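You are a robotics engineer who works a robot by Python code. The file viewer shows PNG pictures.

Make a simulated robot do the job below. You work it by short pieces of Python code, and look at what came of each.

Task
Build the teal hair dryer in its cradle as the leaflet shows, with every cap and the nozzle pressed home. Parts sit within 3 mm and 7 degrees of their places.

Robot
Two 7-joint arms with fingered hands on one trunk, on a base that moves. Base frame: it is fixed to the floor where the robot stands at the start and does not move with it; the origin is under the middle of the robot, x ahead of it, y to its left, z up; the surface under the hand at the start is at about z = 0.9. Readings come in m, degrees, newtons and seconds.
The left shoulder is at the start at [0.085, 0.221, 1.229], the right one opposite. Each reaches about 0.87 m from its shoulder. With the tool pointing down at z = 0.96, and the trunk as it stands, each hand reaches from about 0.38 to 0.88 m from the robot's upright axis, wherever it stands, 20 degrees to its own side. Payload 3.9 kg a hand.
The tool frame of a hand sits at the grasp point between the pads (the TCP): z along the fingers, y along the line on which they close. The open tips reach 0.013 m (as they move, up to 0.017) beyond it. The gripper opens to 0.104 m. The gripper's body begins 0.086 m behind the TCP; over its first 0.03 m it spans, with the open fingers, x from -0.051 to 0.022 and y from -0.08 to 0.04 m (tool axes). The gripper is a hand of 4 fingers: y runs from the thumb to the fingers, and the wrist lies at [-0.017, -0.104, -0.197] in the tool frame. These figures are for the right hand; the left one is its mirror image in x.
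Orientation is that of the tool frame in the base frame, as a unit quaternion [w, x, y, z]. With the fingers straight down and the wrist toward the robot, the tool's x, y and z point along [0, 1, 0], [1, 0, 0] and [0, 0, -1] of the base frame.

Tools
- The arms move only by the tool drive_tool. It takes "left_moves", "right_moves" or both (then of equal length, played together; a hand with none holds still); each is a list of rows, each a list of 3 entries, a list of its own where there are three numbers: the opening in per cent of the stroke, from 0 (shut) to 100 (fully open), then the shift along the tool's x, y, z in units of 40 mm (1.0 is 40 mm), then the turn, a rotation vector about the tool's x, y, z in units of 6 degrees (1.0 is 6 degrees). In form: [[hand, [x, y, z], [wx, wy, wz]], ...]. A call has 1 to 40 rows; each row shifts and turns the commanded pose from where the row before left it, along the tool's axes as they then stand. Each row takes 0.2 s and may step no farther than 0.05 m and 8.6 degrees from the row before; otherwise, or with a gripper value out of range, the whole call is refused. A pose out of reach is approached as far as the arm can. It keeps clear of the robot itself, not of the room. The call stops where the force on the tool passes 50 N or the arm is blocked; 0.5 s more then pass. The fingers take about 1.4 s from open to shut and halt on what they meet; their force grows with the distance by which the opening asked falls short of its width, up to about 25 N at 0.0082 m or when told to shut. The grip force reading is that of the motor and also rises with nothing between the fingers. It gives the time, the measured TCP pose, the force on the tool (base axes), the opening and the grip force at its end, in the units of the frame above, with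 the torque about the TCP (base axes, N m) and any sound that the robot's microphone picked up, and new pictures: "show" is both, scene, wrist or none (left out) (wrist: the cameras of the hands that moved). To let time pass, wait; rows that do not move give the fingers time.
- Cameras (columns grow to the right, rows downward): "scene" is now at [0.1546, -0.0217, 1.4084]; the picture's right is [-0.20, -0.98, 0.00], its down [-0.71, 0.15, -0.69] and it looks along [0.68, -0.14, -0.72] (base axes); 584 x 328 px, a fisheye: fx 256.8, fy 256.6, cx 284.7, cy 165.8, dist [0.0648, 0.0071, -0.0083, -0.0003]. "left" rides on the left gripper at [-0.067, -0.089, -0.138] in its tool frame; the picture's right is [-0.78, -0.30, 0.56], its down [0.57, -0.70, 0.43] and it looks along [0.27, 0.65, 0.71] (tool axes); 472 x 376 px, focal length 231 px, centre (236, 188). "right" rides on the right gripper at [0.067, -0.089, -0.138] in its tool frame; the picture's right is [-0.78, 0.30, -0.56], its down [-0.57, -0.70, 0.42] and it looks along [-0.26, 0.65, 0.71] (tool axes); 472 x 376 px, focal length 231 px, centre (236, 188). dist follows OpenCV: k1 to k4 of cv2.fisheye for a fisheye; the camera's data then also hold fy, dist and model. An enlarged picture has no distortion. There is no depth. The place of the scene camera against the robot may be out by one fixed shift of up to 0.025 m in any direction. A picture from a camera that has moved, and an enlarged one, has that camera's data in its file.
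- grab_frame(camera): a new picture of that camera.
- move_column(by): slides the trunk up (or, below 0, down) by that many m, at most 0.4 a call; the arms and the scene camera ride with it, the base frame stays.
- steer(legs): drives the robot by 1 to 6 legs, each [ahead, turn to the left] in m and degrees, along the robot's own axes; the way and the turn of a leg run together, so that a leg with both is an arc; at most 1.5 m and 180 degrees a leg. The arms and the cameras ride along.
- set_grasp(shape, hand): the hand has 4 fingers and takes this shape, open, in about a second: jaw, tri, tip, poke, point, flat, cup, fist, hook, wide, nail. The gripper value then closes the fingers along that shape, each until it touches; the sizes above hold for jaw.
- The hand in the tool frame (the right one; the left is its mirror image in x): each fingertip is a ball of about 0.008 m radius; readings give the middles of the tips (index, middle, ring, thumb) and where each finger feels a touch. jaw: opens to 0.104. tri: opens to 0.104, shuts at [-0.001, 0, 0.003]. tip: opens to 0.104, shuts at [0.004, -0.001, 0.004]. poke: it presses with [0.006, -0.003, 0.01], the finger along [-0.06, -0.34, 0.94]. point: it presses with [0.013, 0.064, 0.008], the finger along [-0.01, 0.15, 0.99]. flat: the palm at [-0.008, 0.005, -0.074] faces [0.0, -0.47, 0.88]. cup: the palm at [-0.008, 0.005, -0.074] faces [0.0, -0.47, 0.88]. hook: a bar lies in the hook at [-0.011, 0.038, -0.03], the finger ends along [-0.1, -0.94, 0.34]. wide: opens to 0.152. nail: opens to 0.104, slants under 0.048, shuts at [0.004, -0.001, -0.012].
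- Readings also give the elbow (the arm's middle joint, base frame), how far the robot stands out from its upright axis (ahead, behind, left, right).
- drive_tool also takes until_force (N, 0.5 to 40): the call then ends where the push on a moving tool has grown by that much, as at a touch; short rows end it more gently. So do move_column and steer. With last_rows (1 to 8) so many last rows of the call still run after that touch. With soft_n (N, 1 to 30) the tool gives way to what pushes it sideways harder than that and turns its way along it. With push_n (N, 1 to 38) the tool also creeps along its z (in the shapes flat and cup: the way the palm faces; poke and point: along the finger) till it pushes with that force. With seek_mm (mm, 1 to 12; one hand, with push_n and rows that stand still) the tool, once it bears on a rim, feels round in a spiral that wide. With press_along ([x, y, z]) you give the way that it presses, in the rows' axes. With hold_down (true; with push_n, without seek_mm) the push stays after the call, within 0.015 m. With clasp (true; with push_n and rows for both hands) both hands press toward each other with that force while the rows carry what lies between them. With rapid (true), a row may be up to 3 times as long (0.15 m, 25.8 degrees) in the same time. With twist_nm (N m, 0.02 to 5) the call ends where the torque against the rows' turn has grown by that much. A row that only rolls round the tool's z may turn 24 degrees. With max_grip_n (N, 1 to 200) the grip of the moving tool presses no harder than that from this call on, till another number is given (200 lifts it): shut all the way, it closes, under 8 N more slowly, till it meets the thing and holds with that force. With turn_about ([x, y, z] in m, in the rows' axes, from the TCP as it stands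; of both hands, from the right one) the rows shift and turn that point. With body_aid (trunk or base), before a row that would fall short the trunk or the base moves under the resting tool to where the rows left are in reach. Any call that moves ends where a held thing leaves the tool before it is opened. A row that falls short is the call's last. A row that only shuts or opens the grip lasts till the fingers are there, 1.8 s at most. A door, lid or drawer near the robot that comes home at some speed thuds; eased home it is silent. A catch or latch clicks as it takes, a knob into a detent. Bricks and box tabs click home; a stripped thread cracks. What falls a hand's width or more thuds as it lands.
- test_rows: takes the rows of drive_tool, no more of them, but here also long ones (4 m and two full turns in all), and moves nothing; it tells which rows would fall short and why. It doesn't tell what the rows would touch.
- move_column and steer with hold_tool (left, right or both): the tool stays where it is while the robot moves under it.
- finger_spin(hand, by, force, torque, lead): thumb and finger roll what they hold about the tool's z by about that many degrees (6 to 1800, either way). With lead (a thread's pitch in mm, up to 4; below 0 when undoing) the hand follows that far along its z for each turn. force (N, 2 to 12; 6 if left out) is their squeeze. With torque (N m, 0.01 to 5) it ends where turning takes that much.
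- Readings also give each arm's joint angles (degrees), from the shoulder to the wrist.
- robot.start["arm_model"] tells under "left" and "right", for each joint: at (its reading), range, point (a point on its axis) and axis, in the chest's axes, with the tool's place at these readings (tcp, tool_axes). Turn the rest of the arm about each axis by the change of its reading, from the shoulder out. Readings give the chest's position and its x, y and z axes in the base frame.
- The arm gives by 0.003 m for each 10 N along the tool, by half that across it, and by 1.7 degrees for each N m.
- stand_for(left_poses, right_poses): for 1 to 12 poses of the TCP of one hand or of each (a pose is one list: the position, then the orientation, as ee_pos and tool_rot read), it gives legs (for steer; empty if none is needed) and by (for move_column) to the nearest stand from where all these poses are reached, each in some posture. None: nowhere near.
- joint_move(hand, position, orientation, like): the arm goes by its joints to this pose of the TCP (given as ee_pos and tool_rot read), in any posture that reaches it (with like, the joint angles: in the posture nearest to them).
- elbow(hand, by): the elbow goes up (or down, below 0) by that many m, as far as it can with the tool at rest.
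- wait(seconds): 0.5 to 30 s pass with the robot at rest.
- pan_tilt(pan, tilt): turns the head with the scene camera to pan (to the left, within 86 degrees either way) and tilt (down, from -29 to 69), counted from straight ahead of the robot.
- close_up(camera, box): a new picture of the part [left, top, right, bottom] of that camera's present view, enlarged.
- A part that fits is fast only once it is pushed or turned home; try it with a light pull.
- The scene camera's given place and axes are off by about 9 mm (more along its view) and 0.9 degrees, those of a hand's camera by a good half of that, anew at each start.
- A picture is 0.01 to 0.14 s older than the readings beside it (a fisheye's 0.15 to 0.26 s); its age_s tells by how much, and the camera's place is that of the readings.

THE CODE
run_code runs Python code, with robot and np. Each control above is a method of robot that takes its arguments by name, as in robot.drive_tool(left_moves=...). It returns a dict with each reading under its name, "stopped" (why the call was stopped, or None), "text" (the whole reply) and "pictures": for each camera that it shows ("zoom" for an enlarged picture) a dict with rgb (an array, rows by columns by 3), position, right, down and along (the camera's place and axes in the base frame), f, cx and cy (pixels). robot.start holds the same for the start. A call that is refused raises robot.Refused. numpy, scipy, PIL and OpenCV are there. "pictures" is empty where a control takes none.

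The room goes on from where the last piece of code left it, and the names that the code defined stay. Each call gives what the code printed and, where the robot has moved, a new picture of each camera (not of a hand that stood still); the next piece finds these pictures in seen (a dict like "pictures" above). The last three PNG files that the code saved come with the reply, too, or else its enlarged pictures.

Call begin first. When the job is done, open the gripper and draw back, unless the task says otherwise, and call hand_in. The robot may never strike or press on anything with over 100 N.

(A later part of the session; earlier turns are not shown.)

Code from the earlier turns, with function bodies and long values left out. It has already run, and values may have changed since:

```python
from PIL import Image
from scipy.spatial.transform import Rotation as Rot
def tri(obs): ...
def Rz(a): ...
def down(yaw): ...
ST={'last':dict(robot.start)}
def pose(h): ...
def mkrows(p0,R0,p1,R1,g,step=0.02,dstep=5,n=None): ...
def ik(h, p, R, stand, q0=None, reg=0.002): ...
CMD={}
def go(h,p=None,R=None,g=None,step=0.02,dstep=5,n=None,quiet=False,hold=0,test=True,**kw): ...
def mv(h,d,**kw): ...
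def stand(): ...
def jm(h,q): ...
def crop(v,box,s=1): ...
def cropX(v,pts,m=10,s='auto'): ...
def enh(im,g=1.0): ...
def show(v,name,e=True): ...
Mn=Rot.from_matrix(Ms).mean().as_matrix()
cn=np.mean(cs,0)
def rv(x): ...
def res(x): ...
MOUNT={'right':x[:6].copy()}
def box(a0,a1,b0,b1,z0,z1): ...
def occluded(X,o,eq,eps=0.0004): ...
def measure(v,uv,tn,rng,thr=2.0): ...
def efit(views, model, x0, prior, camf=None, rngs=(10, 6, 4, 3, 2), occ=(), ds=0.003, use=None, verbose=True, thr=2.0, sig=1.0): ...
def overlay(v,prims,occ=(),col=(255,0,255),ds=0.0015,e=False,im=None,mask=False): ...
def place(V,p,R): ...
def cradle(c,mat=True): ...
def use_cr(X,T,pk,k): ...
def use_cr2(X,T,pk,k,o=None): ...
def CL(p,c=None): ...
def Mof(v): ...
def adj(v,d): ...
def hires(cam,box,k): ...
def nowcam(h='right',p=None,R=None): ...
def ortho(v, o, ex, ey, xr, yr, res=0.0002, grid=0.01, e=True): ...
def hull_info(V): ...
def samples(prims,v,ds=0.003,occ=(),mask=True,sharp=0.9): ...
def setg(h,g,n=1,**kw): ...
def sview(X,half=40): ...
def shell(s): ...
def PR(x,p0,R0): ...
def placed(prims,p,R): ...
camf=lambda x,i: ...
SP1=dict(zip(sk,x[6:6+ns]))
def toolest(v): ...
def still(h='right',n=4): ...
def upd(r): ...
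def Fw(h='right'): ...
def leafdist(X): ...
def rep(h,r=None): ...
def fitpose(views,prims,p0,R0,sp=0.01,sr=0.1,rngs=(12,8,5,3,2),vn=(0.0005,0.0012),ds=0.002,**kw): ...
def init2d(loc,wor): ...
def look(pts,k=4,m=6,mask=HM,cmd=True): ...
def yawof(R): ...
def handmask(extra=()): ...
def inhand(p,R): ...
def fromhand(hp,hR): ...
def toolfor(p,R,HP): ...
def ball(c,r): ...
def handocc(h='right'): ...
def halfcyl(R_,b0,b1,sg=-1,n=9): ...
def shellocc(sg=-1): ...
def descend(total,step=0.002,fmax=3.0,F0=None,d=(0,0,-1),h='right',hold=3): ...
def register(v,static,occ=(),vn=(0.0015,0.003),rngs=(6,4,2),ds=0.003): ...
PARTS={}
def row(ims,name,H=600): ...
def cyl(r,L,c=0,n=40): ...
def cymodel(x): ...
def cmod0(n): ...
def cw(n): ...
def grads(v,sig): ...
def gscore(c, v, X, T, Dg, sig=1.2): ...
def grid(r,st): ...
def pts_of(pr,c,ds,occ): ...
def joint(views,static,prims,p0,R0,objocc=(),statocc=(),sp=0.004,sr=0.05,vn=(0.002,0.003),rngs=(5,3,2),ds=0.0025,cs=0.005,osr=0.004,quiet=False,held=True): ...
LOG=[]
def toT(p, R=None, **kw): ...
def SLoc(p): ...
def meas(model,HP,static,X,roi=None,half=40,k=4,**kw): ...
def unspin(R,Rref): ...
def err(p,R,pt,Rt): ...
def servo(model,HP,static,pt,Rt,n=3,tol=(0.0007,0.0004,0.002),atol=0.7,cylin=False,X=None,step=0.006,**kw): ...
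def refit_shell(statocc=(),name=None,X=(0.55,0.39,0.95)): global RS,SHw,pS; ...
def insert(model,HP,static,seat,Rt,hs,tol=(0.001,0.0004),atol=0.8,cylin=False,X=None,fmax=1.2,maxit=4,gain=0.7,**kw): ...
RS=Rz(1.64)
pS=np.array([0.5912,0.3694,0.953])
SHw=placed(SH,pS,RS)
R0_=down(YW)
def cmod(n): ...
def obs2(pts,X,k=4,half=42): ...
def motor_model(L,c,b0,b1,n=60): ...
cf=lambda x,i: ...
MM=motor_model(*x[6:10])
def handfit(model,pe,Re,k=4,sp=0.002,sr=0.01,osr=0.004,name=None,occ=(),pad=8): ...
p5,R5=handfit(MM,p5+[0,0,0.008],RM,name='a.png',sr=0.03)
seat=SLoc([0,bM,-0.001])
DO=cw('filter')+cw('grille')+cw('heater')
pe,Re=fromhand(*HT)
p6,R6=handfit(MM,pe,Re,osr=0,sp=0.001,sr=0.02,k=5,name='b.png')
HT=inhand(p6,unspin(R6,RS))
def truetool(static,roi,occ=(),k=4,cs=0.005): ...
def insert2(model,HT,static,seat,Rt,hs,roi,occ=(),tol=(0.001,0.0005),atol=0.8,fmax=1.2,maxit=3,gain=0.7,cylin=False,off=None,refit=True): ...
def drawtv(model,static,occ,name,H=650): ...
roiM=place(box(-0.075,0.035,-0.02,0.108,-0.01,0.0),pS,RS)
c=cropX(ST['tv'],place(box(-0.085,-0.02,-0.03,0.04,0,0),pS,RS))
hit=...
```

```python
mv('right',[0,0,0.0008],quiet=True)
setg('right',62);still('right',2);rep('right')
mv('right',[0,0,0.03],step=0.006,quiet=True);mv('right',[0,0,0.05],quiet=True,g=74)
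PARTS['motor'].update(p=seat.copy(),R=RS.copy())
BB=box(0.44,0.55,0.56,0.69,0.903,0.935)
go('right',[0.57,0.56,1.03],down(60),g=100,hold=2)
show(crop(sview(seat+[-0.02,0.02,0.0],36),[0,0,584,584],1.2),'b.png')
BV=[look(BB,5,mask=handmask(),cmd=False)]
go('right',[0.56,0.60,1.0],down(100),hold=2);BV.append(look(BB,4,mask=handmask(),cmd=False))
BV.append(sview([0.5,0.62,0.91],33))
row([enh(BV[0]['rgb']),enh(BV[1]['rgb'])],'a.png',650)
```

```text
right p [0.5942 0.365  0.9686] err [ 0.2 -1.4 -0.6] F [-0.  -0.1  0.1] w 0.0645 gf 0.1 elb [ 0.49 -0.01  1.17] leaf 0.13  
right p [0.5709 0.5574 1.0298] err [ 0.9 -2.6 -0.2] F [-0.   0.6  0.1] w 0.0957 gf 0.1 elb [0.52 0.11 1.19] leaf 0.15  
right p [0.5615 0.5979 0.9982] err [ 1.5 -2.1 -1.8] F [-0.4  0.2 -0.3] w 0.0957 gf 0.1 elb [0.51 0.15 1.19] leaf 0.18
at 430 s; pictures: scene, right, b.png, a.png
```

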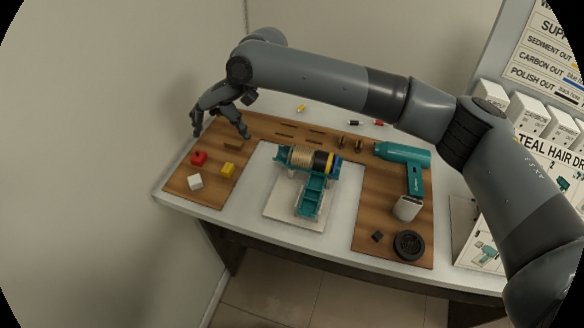

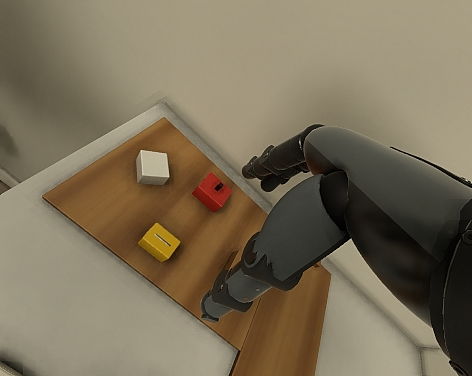

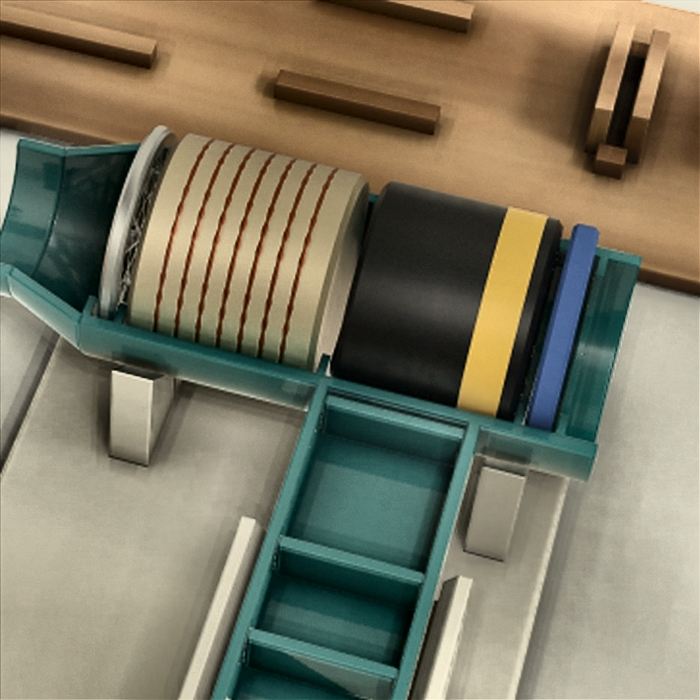

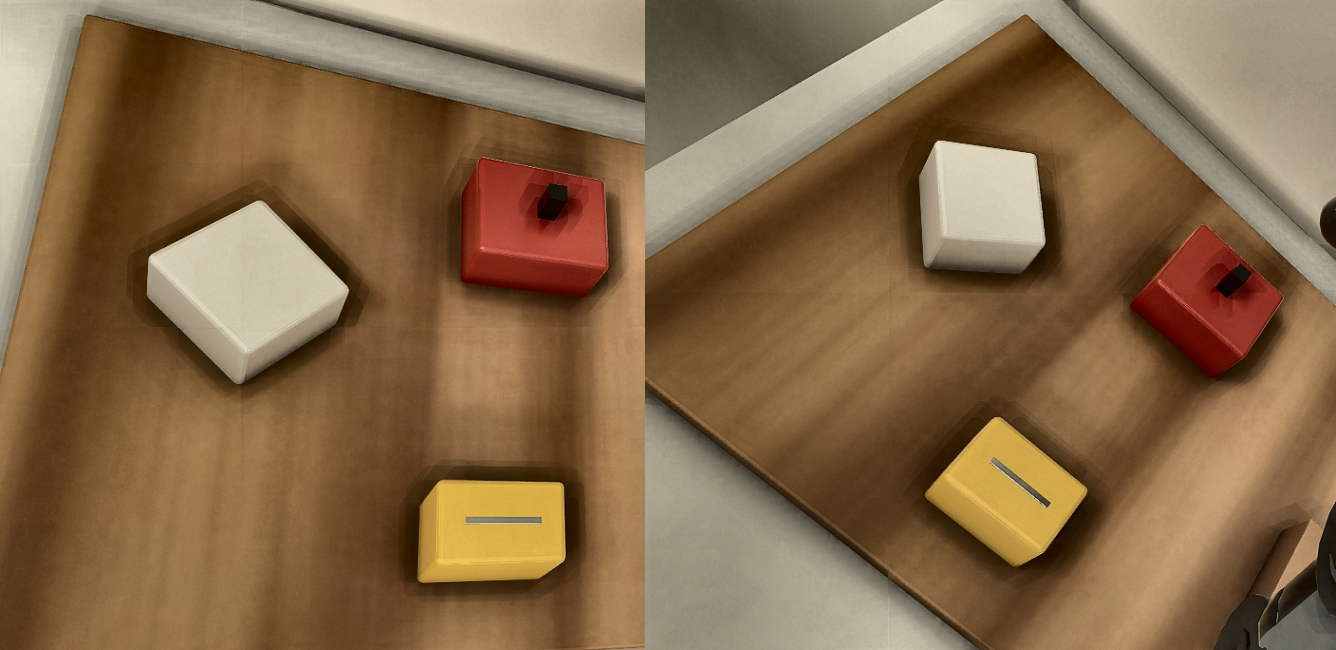

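```python
k0=BV[0]['rgb'].shape[0]/650;k1=BV[1]['rgb'].shape[0]/650;w0=int(BV[0]['rgb'].shape[1]/k0);print(w0)
pk={'white':([(261,200),(349,289),(245,350),(148,258)],[(1036,153),(1045,238),(939,230),(938,141)]),
'red':([(479,157),(606,177),(607,266),(480,248)],[(1202,225),(1283,298),(1241,358),(1155,283)]),
'yellow':([(438,480),(564,482),(566,559),(437,560)],[(998,416),(1087,490),(1041,555),(946,480)])}
BL={}
for n,(a,b) in pk.items():
    X=np.array([tri([(BV[0],u[0]*k0,u[1]*k0),(BV[1],(w[0]-w0)*k1,w[1]*k1)])[0] for u,w in zip(a,b)])
    e1=(X[1]-X[0]+X[2]-X[3])/2;e2=(X[0]-X[3]+X[1]-X[2])/2
    print(n,X.mean(0),np.linalg.norm(e1),np.linalg.norm(e2),np.degrees(np.arctan2(e1[1],e1[0])),np.degrees(np.arctan2(e2[1],e2[0])))
    BL[n]=[*X.mean(0),np.arctan2(e1[1],e1[0]),np.linalg.norm(e1),np.linalg.norm(e2)]
def cbox(l,w,h,c=0.0008):
    V=[]
    for sx in(-1,1):
        for sy in(-1,1):
            for sz in(-1,1):
                V+=[[sx*l/2,sy*(w/2-c),sz*(h/2-c)],[sx*(l/2-c),sy*w/2,sz*(h/2-c)],[sx*(l/2-c),sy*(w/2-c),sz*h/2]]
    return np.array(V)
def bmodel(x):
    return [place(cbox(x[6*k+4],x[6*k+5],x[6*k+2]-x[18]),[x[6*k],x[6*k+1],(x[6*k+2]+x[18])/2],Rz(np.degrees(x[6*k+3]))) for k in range(3)]
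x0=np.r_[np.concatenate([BL[n] for n in pk]),0.9035,np.zeros(18)];sg=np.r_[np.tile([0.002,0.002,0.002,0.05,0.002,0.002],3),0.0005,np.tile([0.001]*3+[0.002]*3,3)]
SIL={0,1,2};cf=lambda x,i:adj(BV[i],x[19+6*i:25+6*i])
x,sd=efit(BV,lambda x,i:bmodel(x),x0,lambda x:(x-x0)/sg,cf,rngs=(10,6,4,3,2),ds=0.0015);SIL=set()
for k,n in enumerate(pk):
    y=x[6*k:6*k+6];print(n,y[:3],np.degrees(y[3]).round(2),(y[4:]*1000).round(2),round((y[2]-x[18])*1000,2))
    PARTS[n]=dict(p=np.array([y[0],y[1],(y[2]+x[18])/2]),R=Rz(np.degrees(y[3])),dim=(y[4],y[5],y[2]-x[18]))
print(x[18],(x[19:].reshape(-1,6)*[1000,1000,1000,57,57,57]).round(2));BVc=[cf(x,i) for i in range(3)]
row([overlay(cropX(cf(x,i),np.concatenate(bmodel(x))),bmodel(x)) for i in(1,2)],'a.png',600)
```

```text
645
white [0.4664 0.6318 0.9273] 0.0307344347408197 0.026709523263011625 -47.354236987805535 44.56366502235265
red [0.5338 0.6682 0.9213] 0.03582863437967921 0.029704244033298854 3.219213341911443 92.470508241084
yellow [0.5262 0.5779 0.9221] 0.029227634884778635 0.01895952137252862 -0.07932540003295317 95.31449224838205
n [303, 304, 307] med [0.1, 0.12, 0.13]
white [0.4667 0.6334 0.924 ] -43.77 [30.23 28.18] 20.59
red [0.5336 0.6665 0.924 ] 2.81 [36.16 30.14] 20.54
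yellow [0.526  0.5774 0.9239] 2.58 [30.24 20.17] 20.48
0.9034448961008777 [[-0.21  0.07 -0.53 -0.05 -0.02  0.03]
 [ 0.02 -0.05 -0.05  0.02 -0.04 -0.03]
 [ 0.21  0.14  0.46  0.05  0.05 -0.  ]]
at 430 s; pictures: a.png
```

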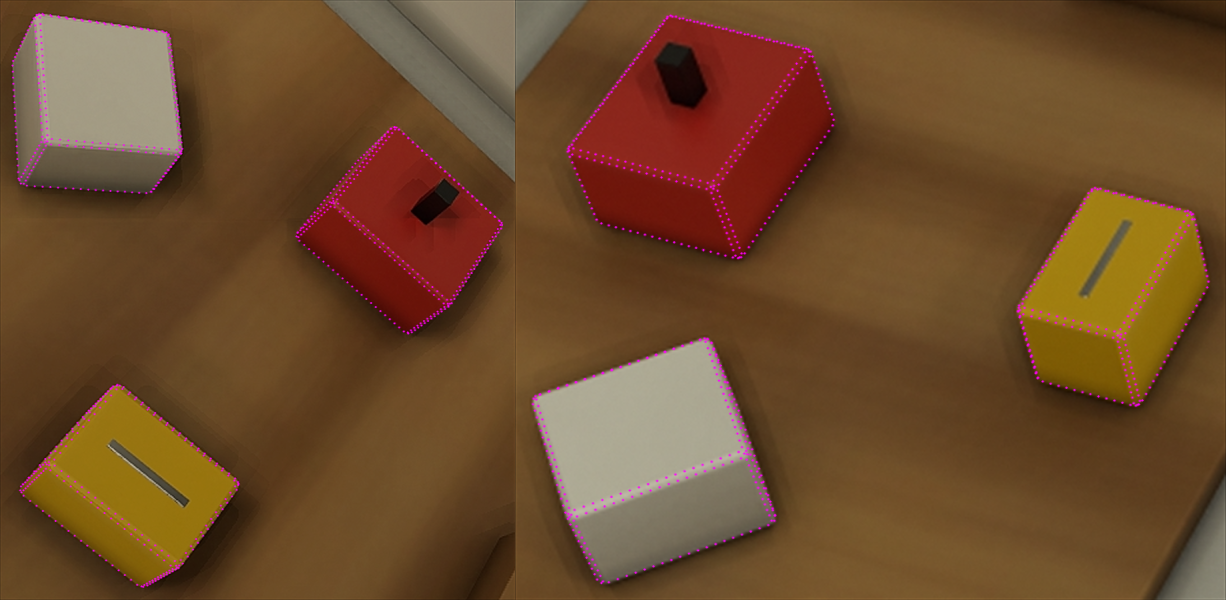

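```python
X,e=tri([(BVc[0],558*k0,190*k0),(BVc[1],(1242-w0)*k1,271*k1)]);print(PARTS['red']['R'].T@(X-PARTS['red']['p']),e)
aR=(SP1['h1']+SP1['h2'])/2;aY=(SP1['h2']+SP1['h3'])/2;aW=(SP1['h3']-0.00145-0.132)/2;print(aR,aY,aW)
for nm,p,R in [('y0',SLoc([aY,0,0.012]),down(1.7)),('y0hi',SLoc([aY,0,0.06]),down(1.7)),('y180',SLoc([aY,0,0.012]),down(181.7)),('y180hi',SLoc([aY,0,0.06]),down(181.7)),('w90',SLoc([aW,0,0.012]),down(91.7)),('w90hi',SLoc([aW,0,0.06]),down(91.7)),('w180',SLoc([aW,0,0.012]),down(181.7)),('wpick',[0.467,0.633,0.93],down(46))]:
    p0,R0=CMD['right'];mid=np.array([0.55,0.5,1.02]);rows=mkrows(p0,R0,mid,down(92),50,0.03,8)+mkrows(mid,down(92),np.array(p),R,50,0.03,8)
    q_,e,a,pts=ik('right',p,R,stand(),ST['last']['right_joint angles']);print(nm,q_.round(0),pts[3].round(2),round(leafdist(pts[3]),2),robot.test_rows(right_moves=rows)['text'].split('\n')[0][:200])
```

```text
[-0.0006  0.0006  0.0217] [0.0002300763995288807, 0.00023007639952918988]
-0.05480661159034087 -0.08779201025424391 -0.11687115776542062
y0 [  54.   57.  -73.  140.   32. -104.  113.] [0.49 0.01 1.15] 0.12 every row is in reach
y0hi [  48.   52.  -59.  142.   33. -114.  105.] [0.48 0.02 1.12] 0.11 every row is in reach
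y180 [ 70.  55. -67. 104. 122. -91. -94.] [0.51 0.05 1.21] 0.14 every row is in reach
y180hi [ 74.  57. -65. 105. 127. -94. -92.] [0.51 0.05 1.23] 0.15 every row is in reach
w90 [ 48.  81. -61. 142.  72. -45.   9.] [ 0.45 -0.08  1.21] 0.19 every row is in reach
w90hi [ 37.  76. -39. 143.  79. -58.   6.] [ 0.44 -0.09  1.18] 0.18 every row is in reach
w180 [ 69.  57. -67. 110. 122. -88. -91.] [0.51 0.04 1.21] 0.14 every row is in reach
wpick [ 68.  20. -79.  98.  33. -74.  76.] [0.48 0.2  1.13] 0.22 every row is in reach
at 436 s; pictures: scene
```

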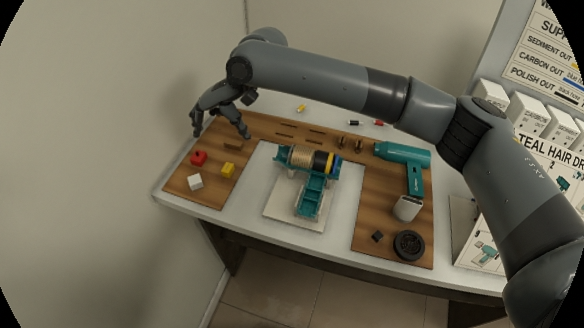

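```python
def bmod(n): return [cbox(*PARTS[n]['dim'])]
def pick_block(n,yaw,width,zoff=-0.0018,force=7,name='a.png',extra=15):
    global SIL
    q=PARTS[n];top=q['p']+[0,0,q['dim'][2]/2];R=down(yaw);g=(width+extra)/1.04
    go('right',top+[0,0,0.06],R,g=g,quiet=True);go('right',top+[0,0,0.028],hold=2,quiet=True);SIL={0}
    p,Rb=handfit(bmod(n),q['p'],q['R'],k=5,sp=0.002,sr=[0.003,0.003,0.03],osr=[0.005,0.005,0.003])
    d=p-q['p'];print('off',(d*1000).round(1));assert np.linalg.norm(d)<0.006
    R=down(yaw+yawof(q['R'].T@Rb));tg=lambda p:p+[0,0,q['dim'][2]/2+zoff]+R@[0.0003,0.001,0]
    go('right',tg(p)+[0,0,0.006],R,step=0.006,hold=2,quiet=True)
    p,Rb=handfit(bmod(n),p,Rb,k=5,sp=0.002,sr=[0.003,0.003,0.02],osr=0.003)
    go('right',tg(p),R,step=0.003,hold=2,quiet=True)
    setg('right',(width+4)/1.04,max_grip_n=force);setg('right',0,max_grip_n=force);still();rep('right')
    mv('right',[0,0,0.01],step=0.003,hold=2,quiet=True)
    p,Rb=handfit(bmod(n),p+[0,0,0.01],Rb,k=5,sp=0.002,sr=0.05,osr=0.003,name=name);HT=inhand(p,Rb);print(HT[0]);return HT
HT=pick_block('yellow',92.6,20)
```

```text
n [67] med [0.17]
pose [0.5264 0.5788 0.9154] [-0.02  0.02  2.23] sd [0.14 0.25 0.4 ] [0.17 0.17 0.35]
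off [0.3 1.4 1.7]
n [54] med [0.11]
pose [0.5252 0.5782 0.915 ] [-0.02  0.04  2.32] sd [0.16 0.35 0.51] [0.17 0.17 0.37]
right p [0.5265 0.5779 0.923 ] err [ 1.6 -1.3 -0.4] F [-0.1 -0.1  0.2] w 0.0152 gf 6.3 elb [0.51 0.12 1.15] leaf 0.15 [[0.0085, 0.01, 0.0043], [-0.0108, 0.0094, 0.0035], None, [0.0003, -0.0097, 0.0035]] 
n [41] med [0.14]
pose [0.5248 0.5785 0.9247] [-0.89 -0.58 -0.57] sd [0.24 0.51 0.72] [1.5  0.64 0.6 ]
[ 0.0002 -0.0007  0.0088]
at 448 s; pictures: scene, right, a.png
```

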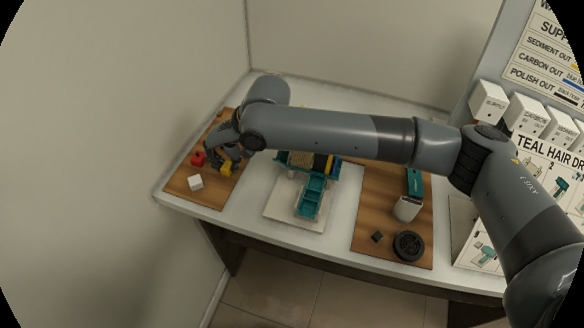

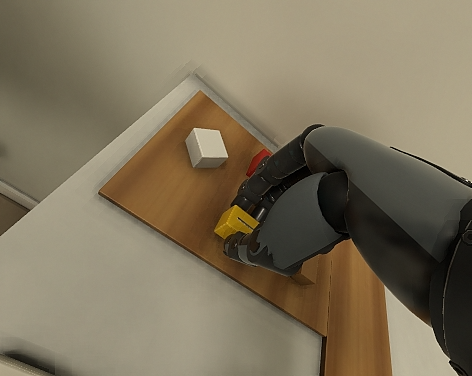

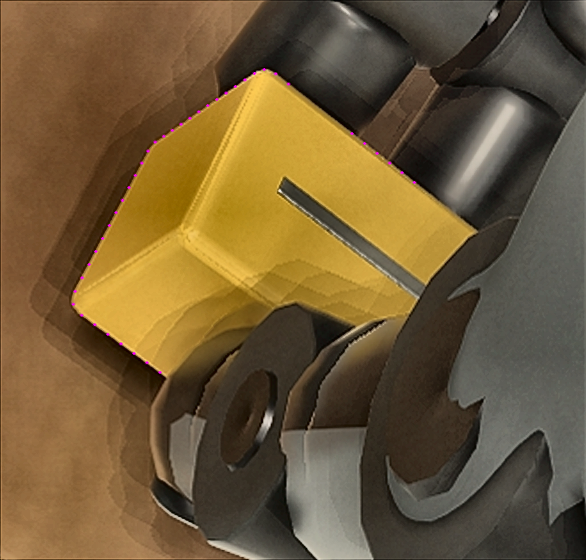

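```python
mv('right',[0,0,0.08],step=0.015,quiet=True)
RT=RS@Rz(90);seat=SLoc([aY,0,-0.001])
go('right',[0.52,0.47,1.02],down(135),step=0.02,dstep=6,quiet=True)
go('right',*toolfor(seat+[0,0,0.045],RT,HT),step=0.015,dstep=6,hold=2)
USE_SCENE=True
DO=cw('filter')+cw('grille')+cw('heater')+cw('motor')
roiB=place(box(-0.137,-0.025,-0.045,0.03,-0.01,0.0),pS,RS);XS=SLoc([-0.07,0,0.0])
p4,R4,dr=meas(bmod('yellow'),HT,SHw,XS,roi=roiB,statocc=DO,half=36,sr=0.03);dr('a.png',H=600);err(p4,R4,seat,RT)
```

```text
right p [0.5041 0.366  1.0034] err [ 1.2 -1.1 -2.4] F [-0.3 -0.4  0. ] w 0.0154 gf 6.8 elb [0.51 0.06 1.18] leaf 0.13 [[0.0089, 0.0108, 0.003], [-0.0113, 0.0098, 0.0041], None, [0.0003, -0.0099, 0.0024]] 
[('0s', 243, 243, 0.47), ('0o', 60, 61, 0.07), ('1s', 158, 178, 0.27), ('1o', 2, 3, 0.18)] cam [[0.7, -2.0, -2.5, -0.1, -0.1, -0.3], [-0.1, 1.1, -0.0, 0.0, 0.0, -0.3]]
 pose [0.5054 0.3648 0.9951] [ 0.22  0.81 91.37] sd [0.49 0.22 0.66] [0.63 1.22 0.56]
 tool-cmd [ 1.2 -1.7 -2.7] read-cmd [ 1.2 -1.1 -2.4] fk-cmd [ 1.9 -1.6 -1.6]
 ERR mm [-2.14 -1.85 43.1 ] deg [ 0.22  0.8  -0.27]
at 454 s; pictures: scene, right, a.png
```

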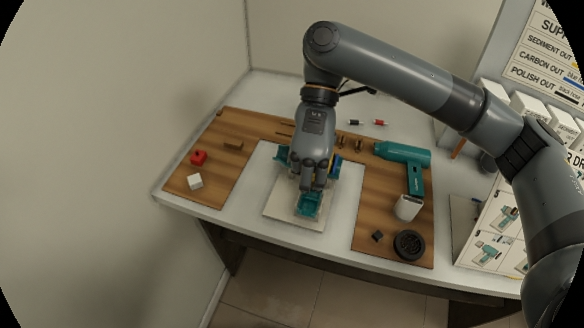

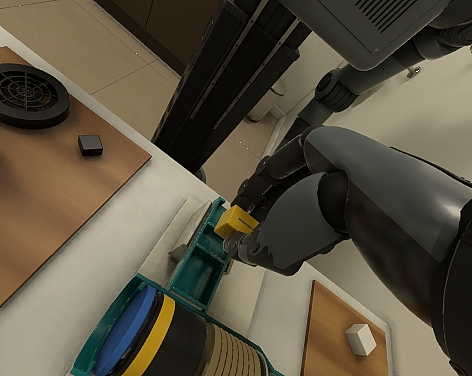

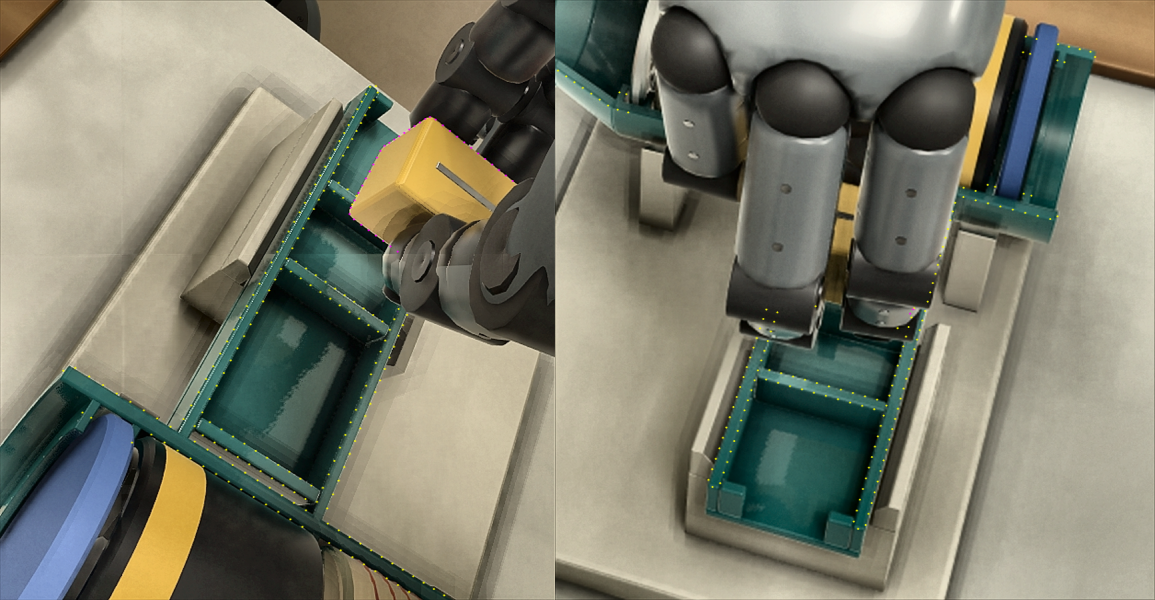

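```python
pt,Rr=ST['true'];HT2=(Rr.T@(p4-pt),Rr.T@R4);print(HT2[0],HT[0])
HT=(0.5*(HT[0]+HT2[0]),Rot.from_matrix([HT[1],HT2[1]]).mean().as_matrix())
YM=bmod('yellow')
hit=insert2(YM,HT,SHw,seat,RT,[0.025,0.016,0.013],roiB,DO,tol=(0.0005,0.0005),maxit=4);drawtv(YM,SHw,DO,'a.png',700)
```

```text
[ 0.0006 -0.0013  0.0079] [ 0.0002 -0.0007  0.0088]
h 25.0 e [-1.12  1.32 24.88] a [-0.07 -0.02  0.14] F [0.2 0.2 0. ]
h 25.0 e [ 0.06  1.51 24.79] a [-0.01 -0.03  0.14] F [0.1 0.  0.4]
h 25.0 e [-0.59  0.16 25.62] a [-0.04  0.    0.1 ] F [-0.3  0.3  0.2]
h 25.0 e [ 0.55  0.49 24.32] a [ 0.01 -0.03  0.06] F [0.2 0.2 0.2]
h 16.0 e [ 0.62 -1.61 17.51] a [-0.01 -0.    0.06] F [-0.   0.  -0.2]
h 16.0 e [ 0.22 -0.73 16.44] a [-0.06 -0.01  0.06] F [0.4 0.1 0. ]
h 16.0 e [-0.54 -0.44 15.62] a [ 0.05  0.1  -0.37] F [ 0.3 -0.   0.2]
h 16.0 e [ 0.43 -0.24 16.47] a [-0.02 -0.01  0.08] F [0.2 0.5 0.2]
h 13.0 e [ 0.12  0.62 13.42] a [ 0.01 -0.    0.08] F [ 0.2  0.2 -0.1]
h 13.0 e [ 0.16  0.61 13.38] a [ 0.02 -0.02  0.05] F [0.  0.1 0.2]
h 13.0 e [ 0.18  0.64 13.32] a [ 0.02 -0.02  0.06] F [0.5 0.2 0.3]
h 13.0 e [-0.53 -1.94 13.41] a [-0.03  0.    0.07] F [ 0.1  0.  -0.4]
at 470 s; pictures: scene, right, a.png
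```

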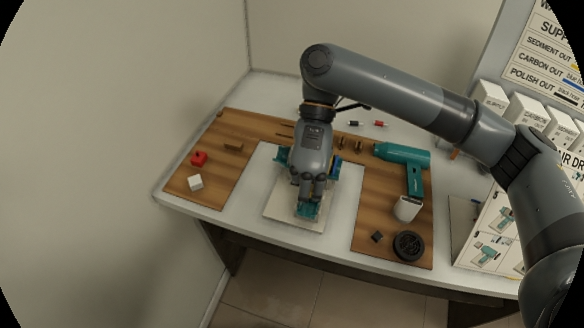

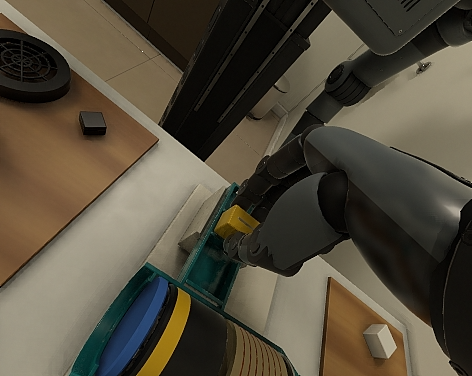

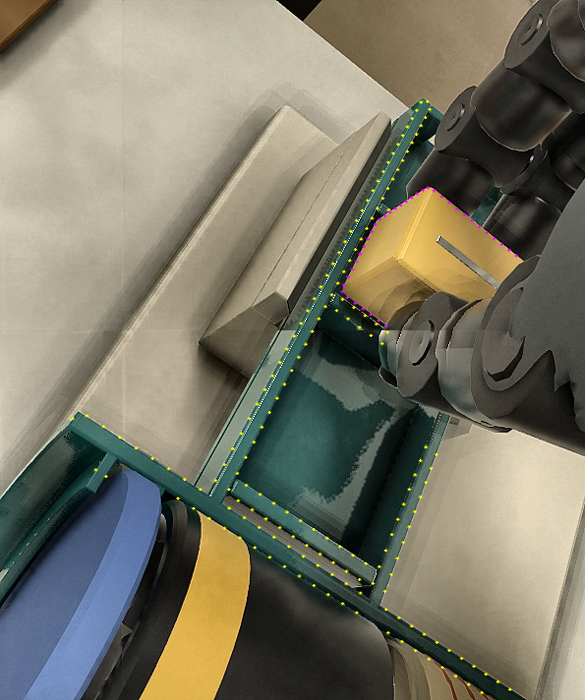

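```python
def enter(model,HT,static,seat,Rt,roi,occ,h_up,h_in,tol=(0.0007,0.0007),tries=8,fmax=1.0,cylin=False):
    F0=still('right',8)
    def cur():
        pe,Re=fromhand(*HT);pt,Rr=truetool(static,np.r_[roi,place(np.concatenate(model),pe,Re)],list(occ)+placed(model[:1],pe,Re));ST['obj']=(pt+Rr@HT[0],Rr@HT[1]);return ST['obj']
    hist=[]
    def note(tag):
        p,R=cur();hist.append(p-CMD['right'][0]);e=Rt.T@(p-seat);F=Fw()-F0;print(tag,'e',(e*1000).round(2),'F',F.round(1));return e,F
    e,F=note('now')
    for i in range(tries):
        if not((abs(e[:2])<tol).all() and e[2]>h_up-0.0012):
            off=np.mean(hist[-4:],0);go('right',seat+[0,0,h_up+0.002]-off,hold=0,quiet=True);go('right',seat+[0,0,h_up]-off,hold=4,quiet=True);e,F=note('up');continue
        mv('right',[0,0,h_in-e[2]],hold=5,step=0.002,quiet=True);e,F=note('in')
        if F[2]<fmax and e[2]<h_in+0.001: return True
        if F[2]>=fmax: hist.pop()
        else:
            mv('right',[0,0,-0.0012],hold=5,quiet=True);e,F=note('in2')
            if F[2]<fmax: return True
            hist.pop()
        e=np.ones(3)
    return False
ok=enter(YM,HT,SHw,seat,RT,roiB,DO,0.013,0.0092);print(ok);drawtv(YM,SHw,DO,'a.png',600)
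```

```text
now e [-0.57 -1.92 13.42] F [0. 0. 0.]
up e [ 0.45  1.13 12.61] F [0.  0.  0.1]
up e [-0.95  0.28 13.49] F [-0.2  0.2  0.2]
up e [-0.8   0.24 13.3 ] F [-0.   0.1  0.3]
up e [-0.74  0.05 13.73] F [-0.2  0.   0.4]
up e [-0.64  0.58 12.5 ] F [-0.   0.2  0.2]
in e [0.35 0.47 8.29] F [0.4 0.3 0.1]
True
at 481 s; pictures: scene, right, a.png
```

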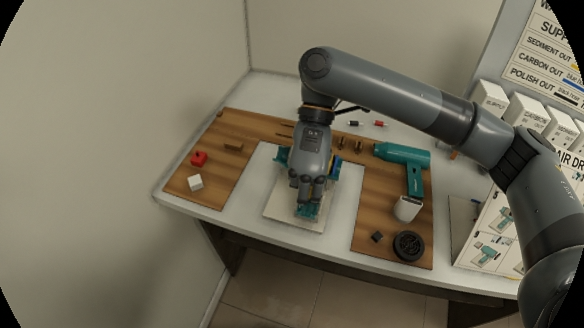

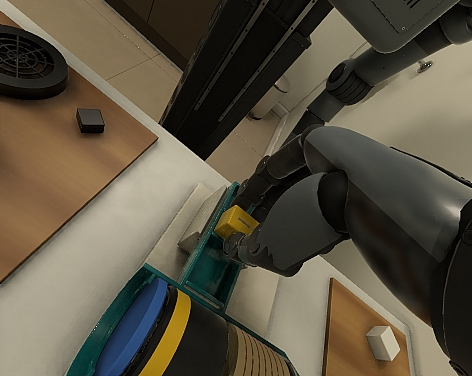

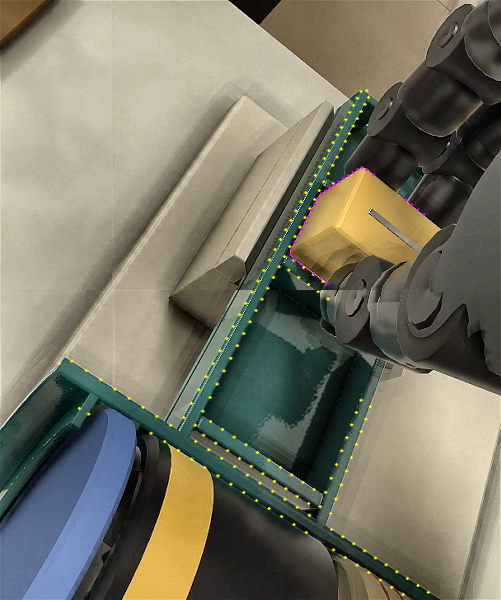

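```python
descend(0.007,0.0015,1.0,hold=4);rep('right')
truetool(SHw,roiB,DO);print(RT.T@(ST['true'][0]+ST['true'][1]@HT[0]-seat)*1000)
mv('right',[0,0,0.0007],quiet=True)
setg('right',30);still('right',2);rep('right')
mv('right',[0,0,0.02],step=0.005,quiet=True);mv('right',[0,0,0.04],quiet=True)
PARTS['yellow'].update(p=seat.copy(),R=RT.copy())
go('right',[0.53,0.47,1.03],down(130),dstep=6,quiet=True)
go('right',[0.535,0.62,1.01],down(92.8),g=44,dstep=6,hold=1)
def check(model,p,R,name,X=None,half=30,occ=()):
    v=sview(p if X is None else X,half)
    v=register(v,SHw,occ=list(occ)+placed(model,p,R))
    p1,R1,vv=fitpose([v],model,p,R,sp=[0.001,0.001,0.003],sr=0.02,vn=(1e-5,1e-5),rngs=(6,4,2),occ=list(occ))
    print('off',(RS.T@(p1-p)*1000).round(1));Image.fromarray(overlay(crop(v,[0,0,584,584],1.2),placed(model,p,R),occ,e=True)).save(name)
check(YM,seat,RT,'a.png',occ=placed(shellocc()[2:],pS,RS))
```

```text
1.5 F [ 0.1 -0.3  0.8] err [ 0.6 -1.2 -1.5] w 0.0155
  3.0 F [ 0.3 -0.3  0.6] err [ 0.2 -1.4 -0.2] w 0.0155
  4.5 F [-0.2 -0.8  4.1] err [-0.6 -1.4  0. ] w 0.0156
right p [0.5016 0.3681 0.966 ] err [-0.6 -1.4  0. ] F [-0.  -0.5  3.7] w 0.0156 gf 7.2 elb [0.51 0.06 1.17] leaf 0.12 [[0.009, 0.0104, 0.0044], [-0.0103, 0.011, 0.0069], None, [0.0008, -0.0109, 0.0042]] 
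[0.2465 0.6731 5.6905]
right p [0.5016 0.3681 0.9659] err [-0.6 -1.4 -0.8] F [-0.  -0.4  0.2] w 0.0306 gf 0.0 elb [0.51 0.06 1.17] leaf 0.12  
right p [0.5335 0.6173 1.0101] err [-1.5 -2.7  0.1] F [ 1.  -1.  -0.2] w 0.0444 gf 0.1 elb [0.51 0.16 1.2 ] leaf 0.19  
reg [ 0.03  1.04  0.58  0.    0.03 -0.13]
n [33] med [0.08]
pose [0.5032 0.3675 0.9518] [ 0.01  0.19 91.38] sd [0.83 0.18 1.16] [0.82 1.13 0.55]
off [-0.2  0.7 -0.2]
at 495 s; pictures: scene, right, a.png
```

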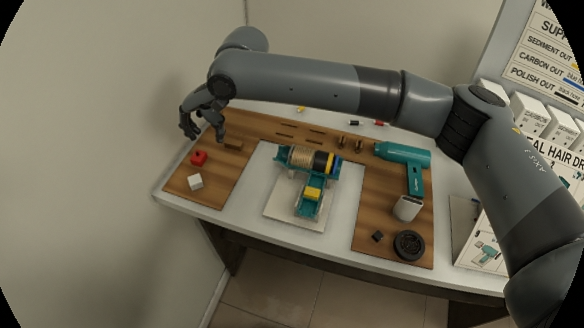

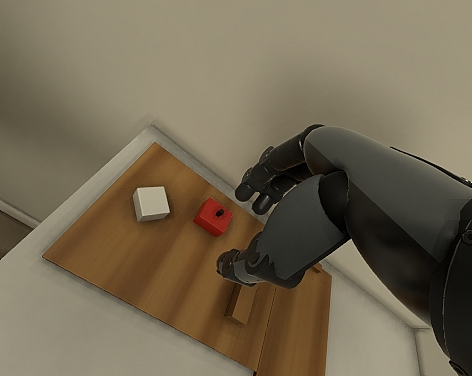

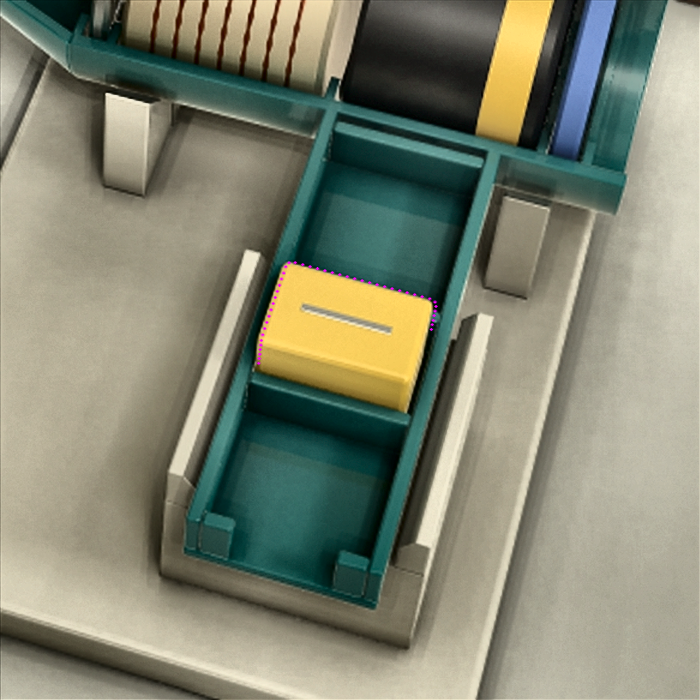

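```python
HT=pick_block('red',92.8,30,zoff=-0.0012,extra=12)
mv('right',[0,-0.02,0.075],step=0.015,quiet=True)
RT=RS.copy();seat=SLoc([aR,0,-0.001])
go('right',*toolfor(seat+[0,0,0.04],RT,HT),step=0.015,hold=2)
DO=DO+placed(bmod('yellow'),PARTS['yellow']['p'],PARTS['yellow']['R'])
RM_=bmod('red')+[box(-0.0022,0.0022,-0.0022,0.0022,0.0102,0.0217)];SIL={0,1}
p4,R4,dr=meas(bmod('red'),HT,SHw,XS,roi=roiB,statocc=DO,half=36,sr=0.03);dr('b.png',H=600);err(p4,R4,seat,RT)
```

```text
n [81] med [0.1]
pose [0.5335 0.6677 0.9145] [-0.01  0.03  2.5 ] sd [0.1  0.18 0.29] [0.17 0.16 0.24]
off [-0.2  1.2  0.8]
n [63] med [0.09]
pose [0.534  0.6676 0.9159] [-0.01  0.05  2.53] sd [0.12 0.26 0.37] [0.17 0.16 0.26]
right p [0.5343 0.6654 0.9243] err [ 0.7 -3.2 -0.6] F [-0.1  0.3 -0. ] w 0.0274 gf 6.9 elb [0.49 0.22 1.16] leaf 0.23 [[0.0086, 0.015, 0.0044], [-0.0109, 0.0134, 0.0039], None, [0.0005, -0.016, 0.0036]] 
n [50] med [0.14]
pose [0.5337 0.6674 0.9255] [-0.17  1.42  1.56] sd [0.16 0.35 0.52] [1.2  0.58 0.41]
[-0.     -0.0011  0.0094]
right p [0.5349 0.3694 0.9993] err [-1.3  0.5 -2.1] F [-0.3 -0.3 -0.3] w 0.0284 gf 6.7 elb [ 0.46 -0.07  1.24] leaf 0.20 [[0.0094, 0.0143, 0.0038], [-0.0104, 0.0142, 0.0039], None, [0.0002, -0.0155, 0.0017]] 
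[('0s', 174, 174, 0.34), ('0o', 59, 59, 0.38), ('1s', 200, 224, 0.31), ('1o', 91, 91, 0.27)] cam [[-0.7, 0.3, -0.6, -0.1, 0.2, -0.3], [0.6, -0.2, 0.6, 0.0, 0.1, -0.2]]
 pose [0.5363 0.3678 0.9905] [-1.08 -0.91  1.61] sd [0.14 0.1  0.22] [0.44 0.58 0.27]
 tool-cmd [-0.5 -0.3 -1. ] read-cmd [-1.3  0.5 -2.1] fk-cmd [ 0.2  0.3 -1.3]
 ERR mm [-0.15 -0.05 38.45] deg [-1.08 -0.91 -0.04]
at 510 s; pictures: scene, right, a.png, b.png
```

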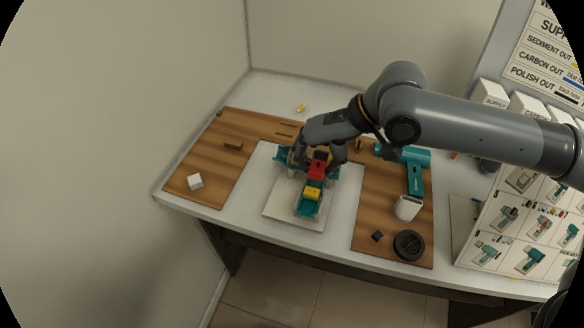

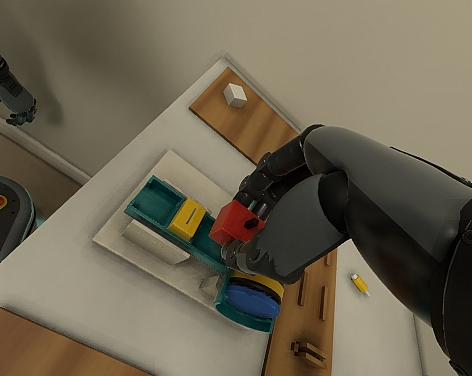

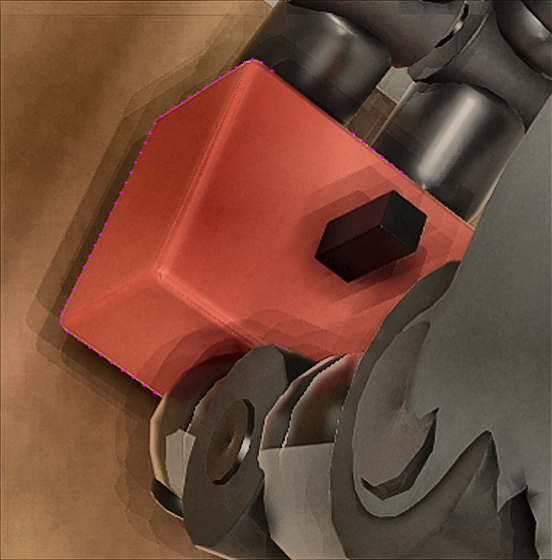

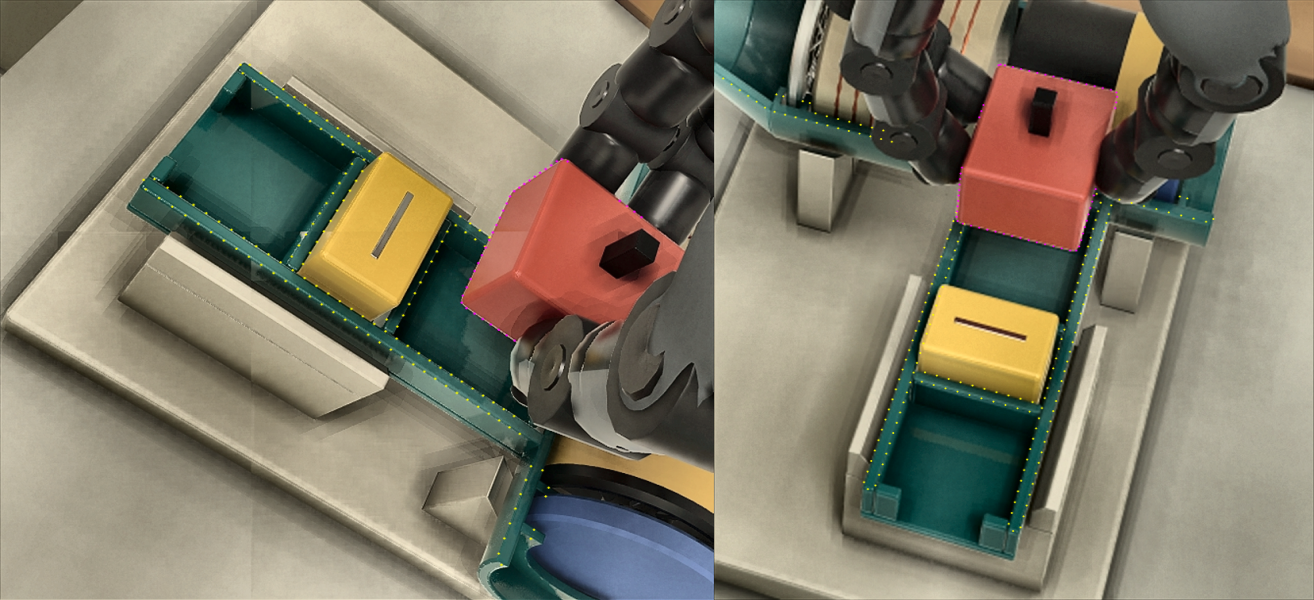

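```python
pt,Rr=ST['true'];HT=(Rr.T@(p4-pt),Rr.T@R4);print(HT[0])
RM_=bmod('red')
hit=insert2(RM_,HT,SHw,seat,RT,[0.02,0.014],roiB,DO,tol=(0.001,0.001),maxit=2)
ok=enter(RM_,HT,SHw,seat,RT,roiB,DO,0.013,0.0092);print(ok)
if ok:
    descend(0.007,0.0015,1.0,hold=4);rep('right')
    truetool(SHw,roiB,DO);ST['obj']=(ST['true'][0]+ST['true'][1]@HT[0],ST['true'][1]@HT[1]);print(RT.T@(ST['obj'][0]-seat)*1000)
show(crop(sview(XS,30),[0,0,584,584],1.1),'a.png')
```

```text
[-0.0004 -0.0009  0.01  ]
h 20.0 e [-0.2  -0.29 21.37] a [0.06 0.   0.03] F [-0.4  0.3 -0.1]
h 14.0 e [-0.03 -0.12 14.51] a [ 0.03 -0.01  0.02] F [-0.2 -0.2  0.2]
now e [ 0.01 -0.22 14.64] F [0. 0. 0.]
in e [ 0.21 -0.18  9.8 ] F [0.1 0.1 0.1]
True
  1.5 F [-0.4  0.2 -0.3] err [-1.  -0.7  0.6] w 0.0266
  3.0 F [-0.3  0.6  0.2] err [-1.5 -2.6  0.1] w 0.0261
  4.5 F [-0.3  0.7  2.5] err [ 0.2 -1.8  0.3] w 0.0261
right p [0.5363 0.367  0.9667] err [ 0.2 -1.8  0.3] F [0.  0.4 2.3] w 0.0261 gf 7.2 elb [ 0.46 -0.07  1.23] leaf 0.19 [[0.0098, 0.0147, 0.0035], [-0.0087, 0.0165, 0.0084], None, [0.0001, -0.0159, 0.0027]] 
[ 0.5253 -0.762   5.7302]
at 523 s; pictures: scene, right, a.png
```

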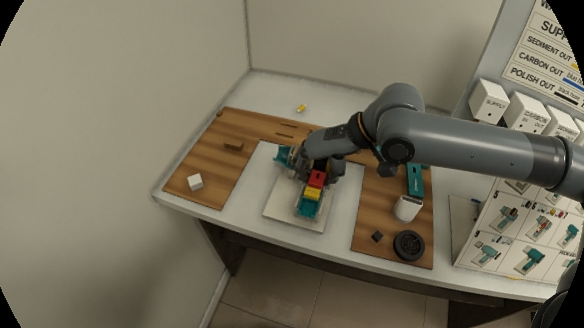

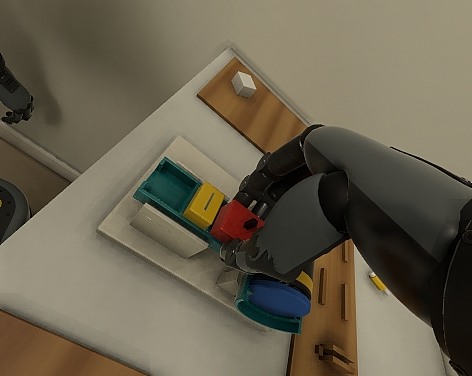

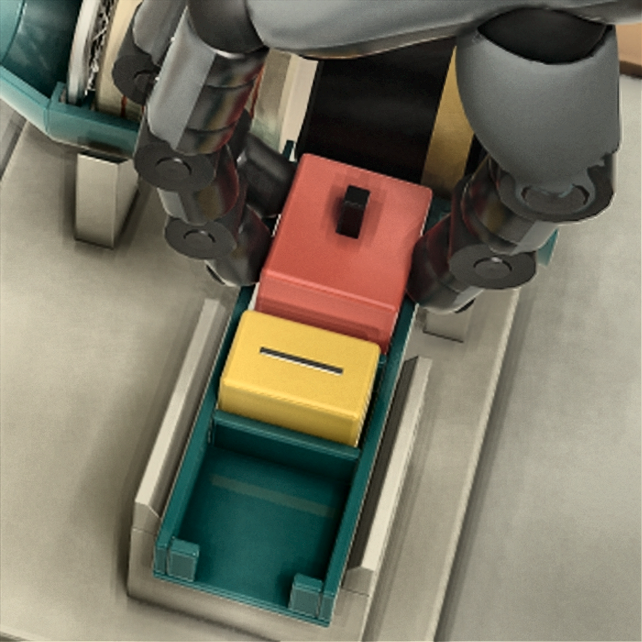

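```python
mv('right',[0,0,0.0007],quiet=True)
setg('right',40);still('right',2);rep('right')
mv('right',[0,0,0.025],step=0.005,quiet=True);mv('right',[0,0,0.035],quiet=True)
PARTS['red'].update(p=seat.copy(),R=RT.copy())
go('right',[0.49,0.56,1.02],down(60),dstep=6,quiet=True)
check(RM_,seat,RT,'b.png',occ=placed(shellocc()[2:],pS,RS)+DO[-1:])
DO=DO+placed(RM_,seat,RT)
HT=pick_block('white',46.2,28,zoff=-0.004,extra=14)
```

```text
right p [0.5364 0.3669 0.9666] err [ 0.3 -1.9 -0.5] F [ 0.  -0.1  0.3] w 0.0419 gf 0.0 elb [ 0.46 -0.07  1.22] leaf 0.19  
reg [-1.13 -0.38  1.35 -0.04 -0.   -0.05]
n [35] med [0.1]
pose [0.5365 0.3678 0.9527] [ 0.03 -0.11  1.93] sd [0.91 0.21 1.12] [0.84 1.11 0.44]
off [0.  0.  0.7]
n [79] med [0.12]
pose [0.4661 0.6342 0.915 ] [ -0.02   0.01 -43.81] sd [0.2  0.07 0.31] [0.17 0.17 0.28]
off [-0.6  0.9  1.3]
n [59] med [0.06]
pose [0.4664 0.6339 0.9164] [ -0.02   0.02 -43.92] sd [0.3  0.11 0.4 ] [0.17 0.17 0.3 ]
right p [0.4669 0.6344 0.9203] err [-0.  -0.5 -2.4] F [0.  0.4 0.1] w 0.024 gf 6.7 elb [0.48 0.21 1.14] leaf 0.22 [[0.0086, 0.0137, 0.0045], [-0.0102, 0.0133, 0.0035], None, [0.0004, -0.0161, 0.0027]] 
n [33] med [0.11]
pose [0.467  0.6338 0.9257] [ -0.56  -0.79 -45.19] sd [0.62 0.33 0.88] [1.68 1.59 0.53]
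[-0.0009 -0.0007  0.007 ]
at 539 s; pictures: scene, right, b.png, a.png
```

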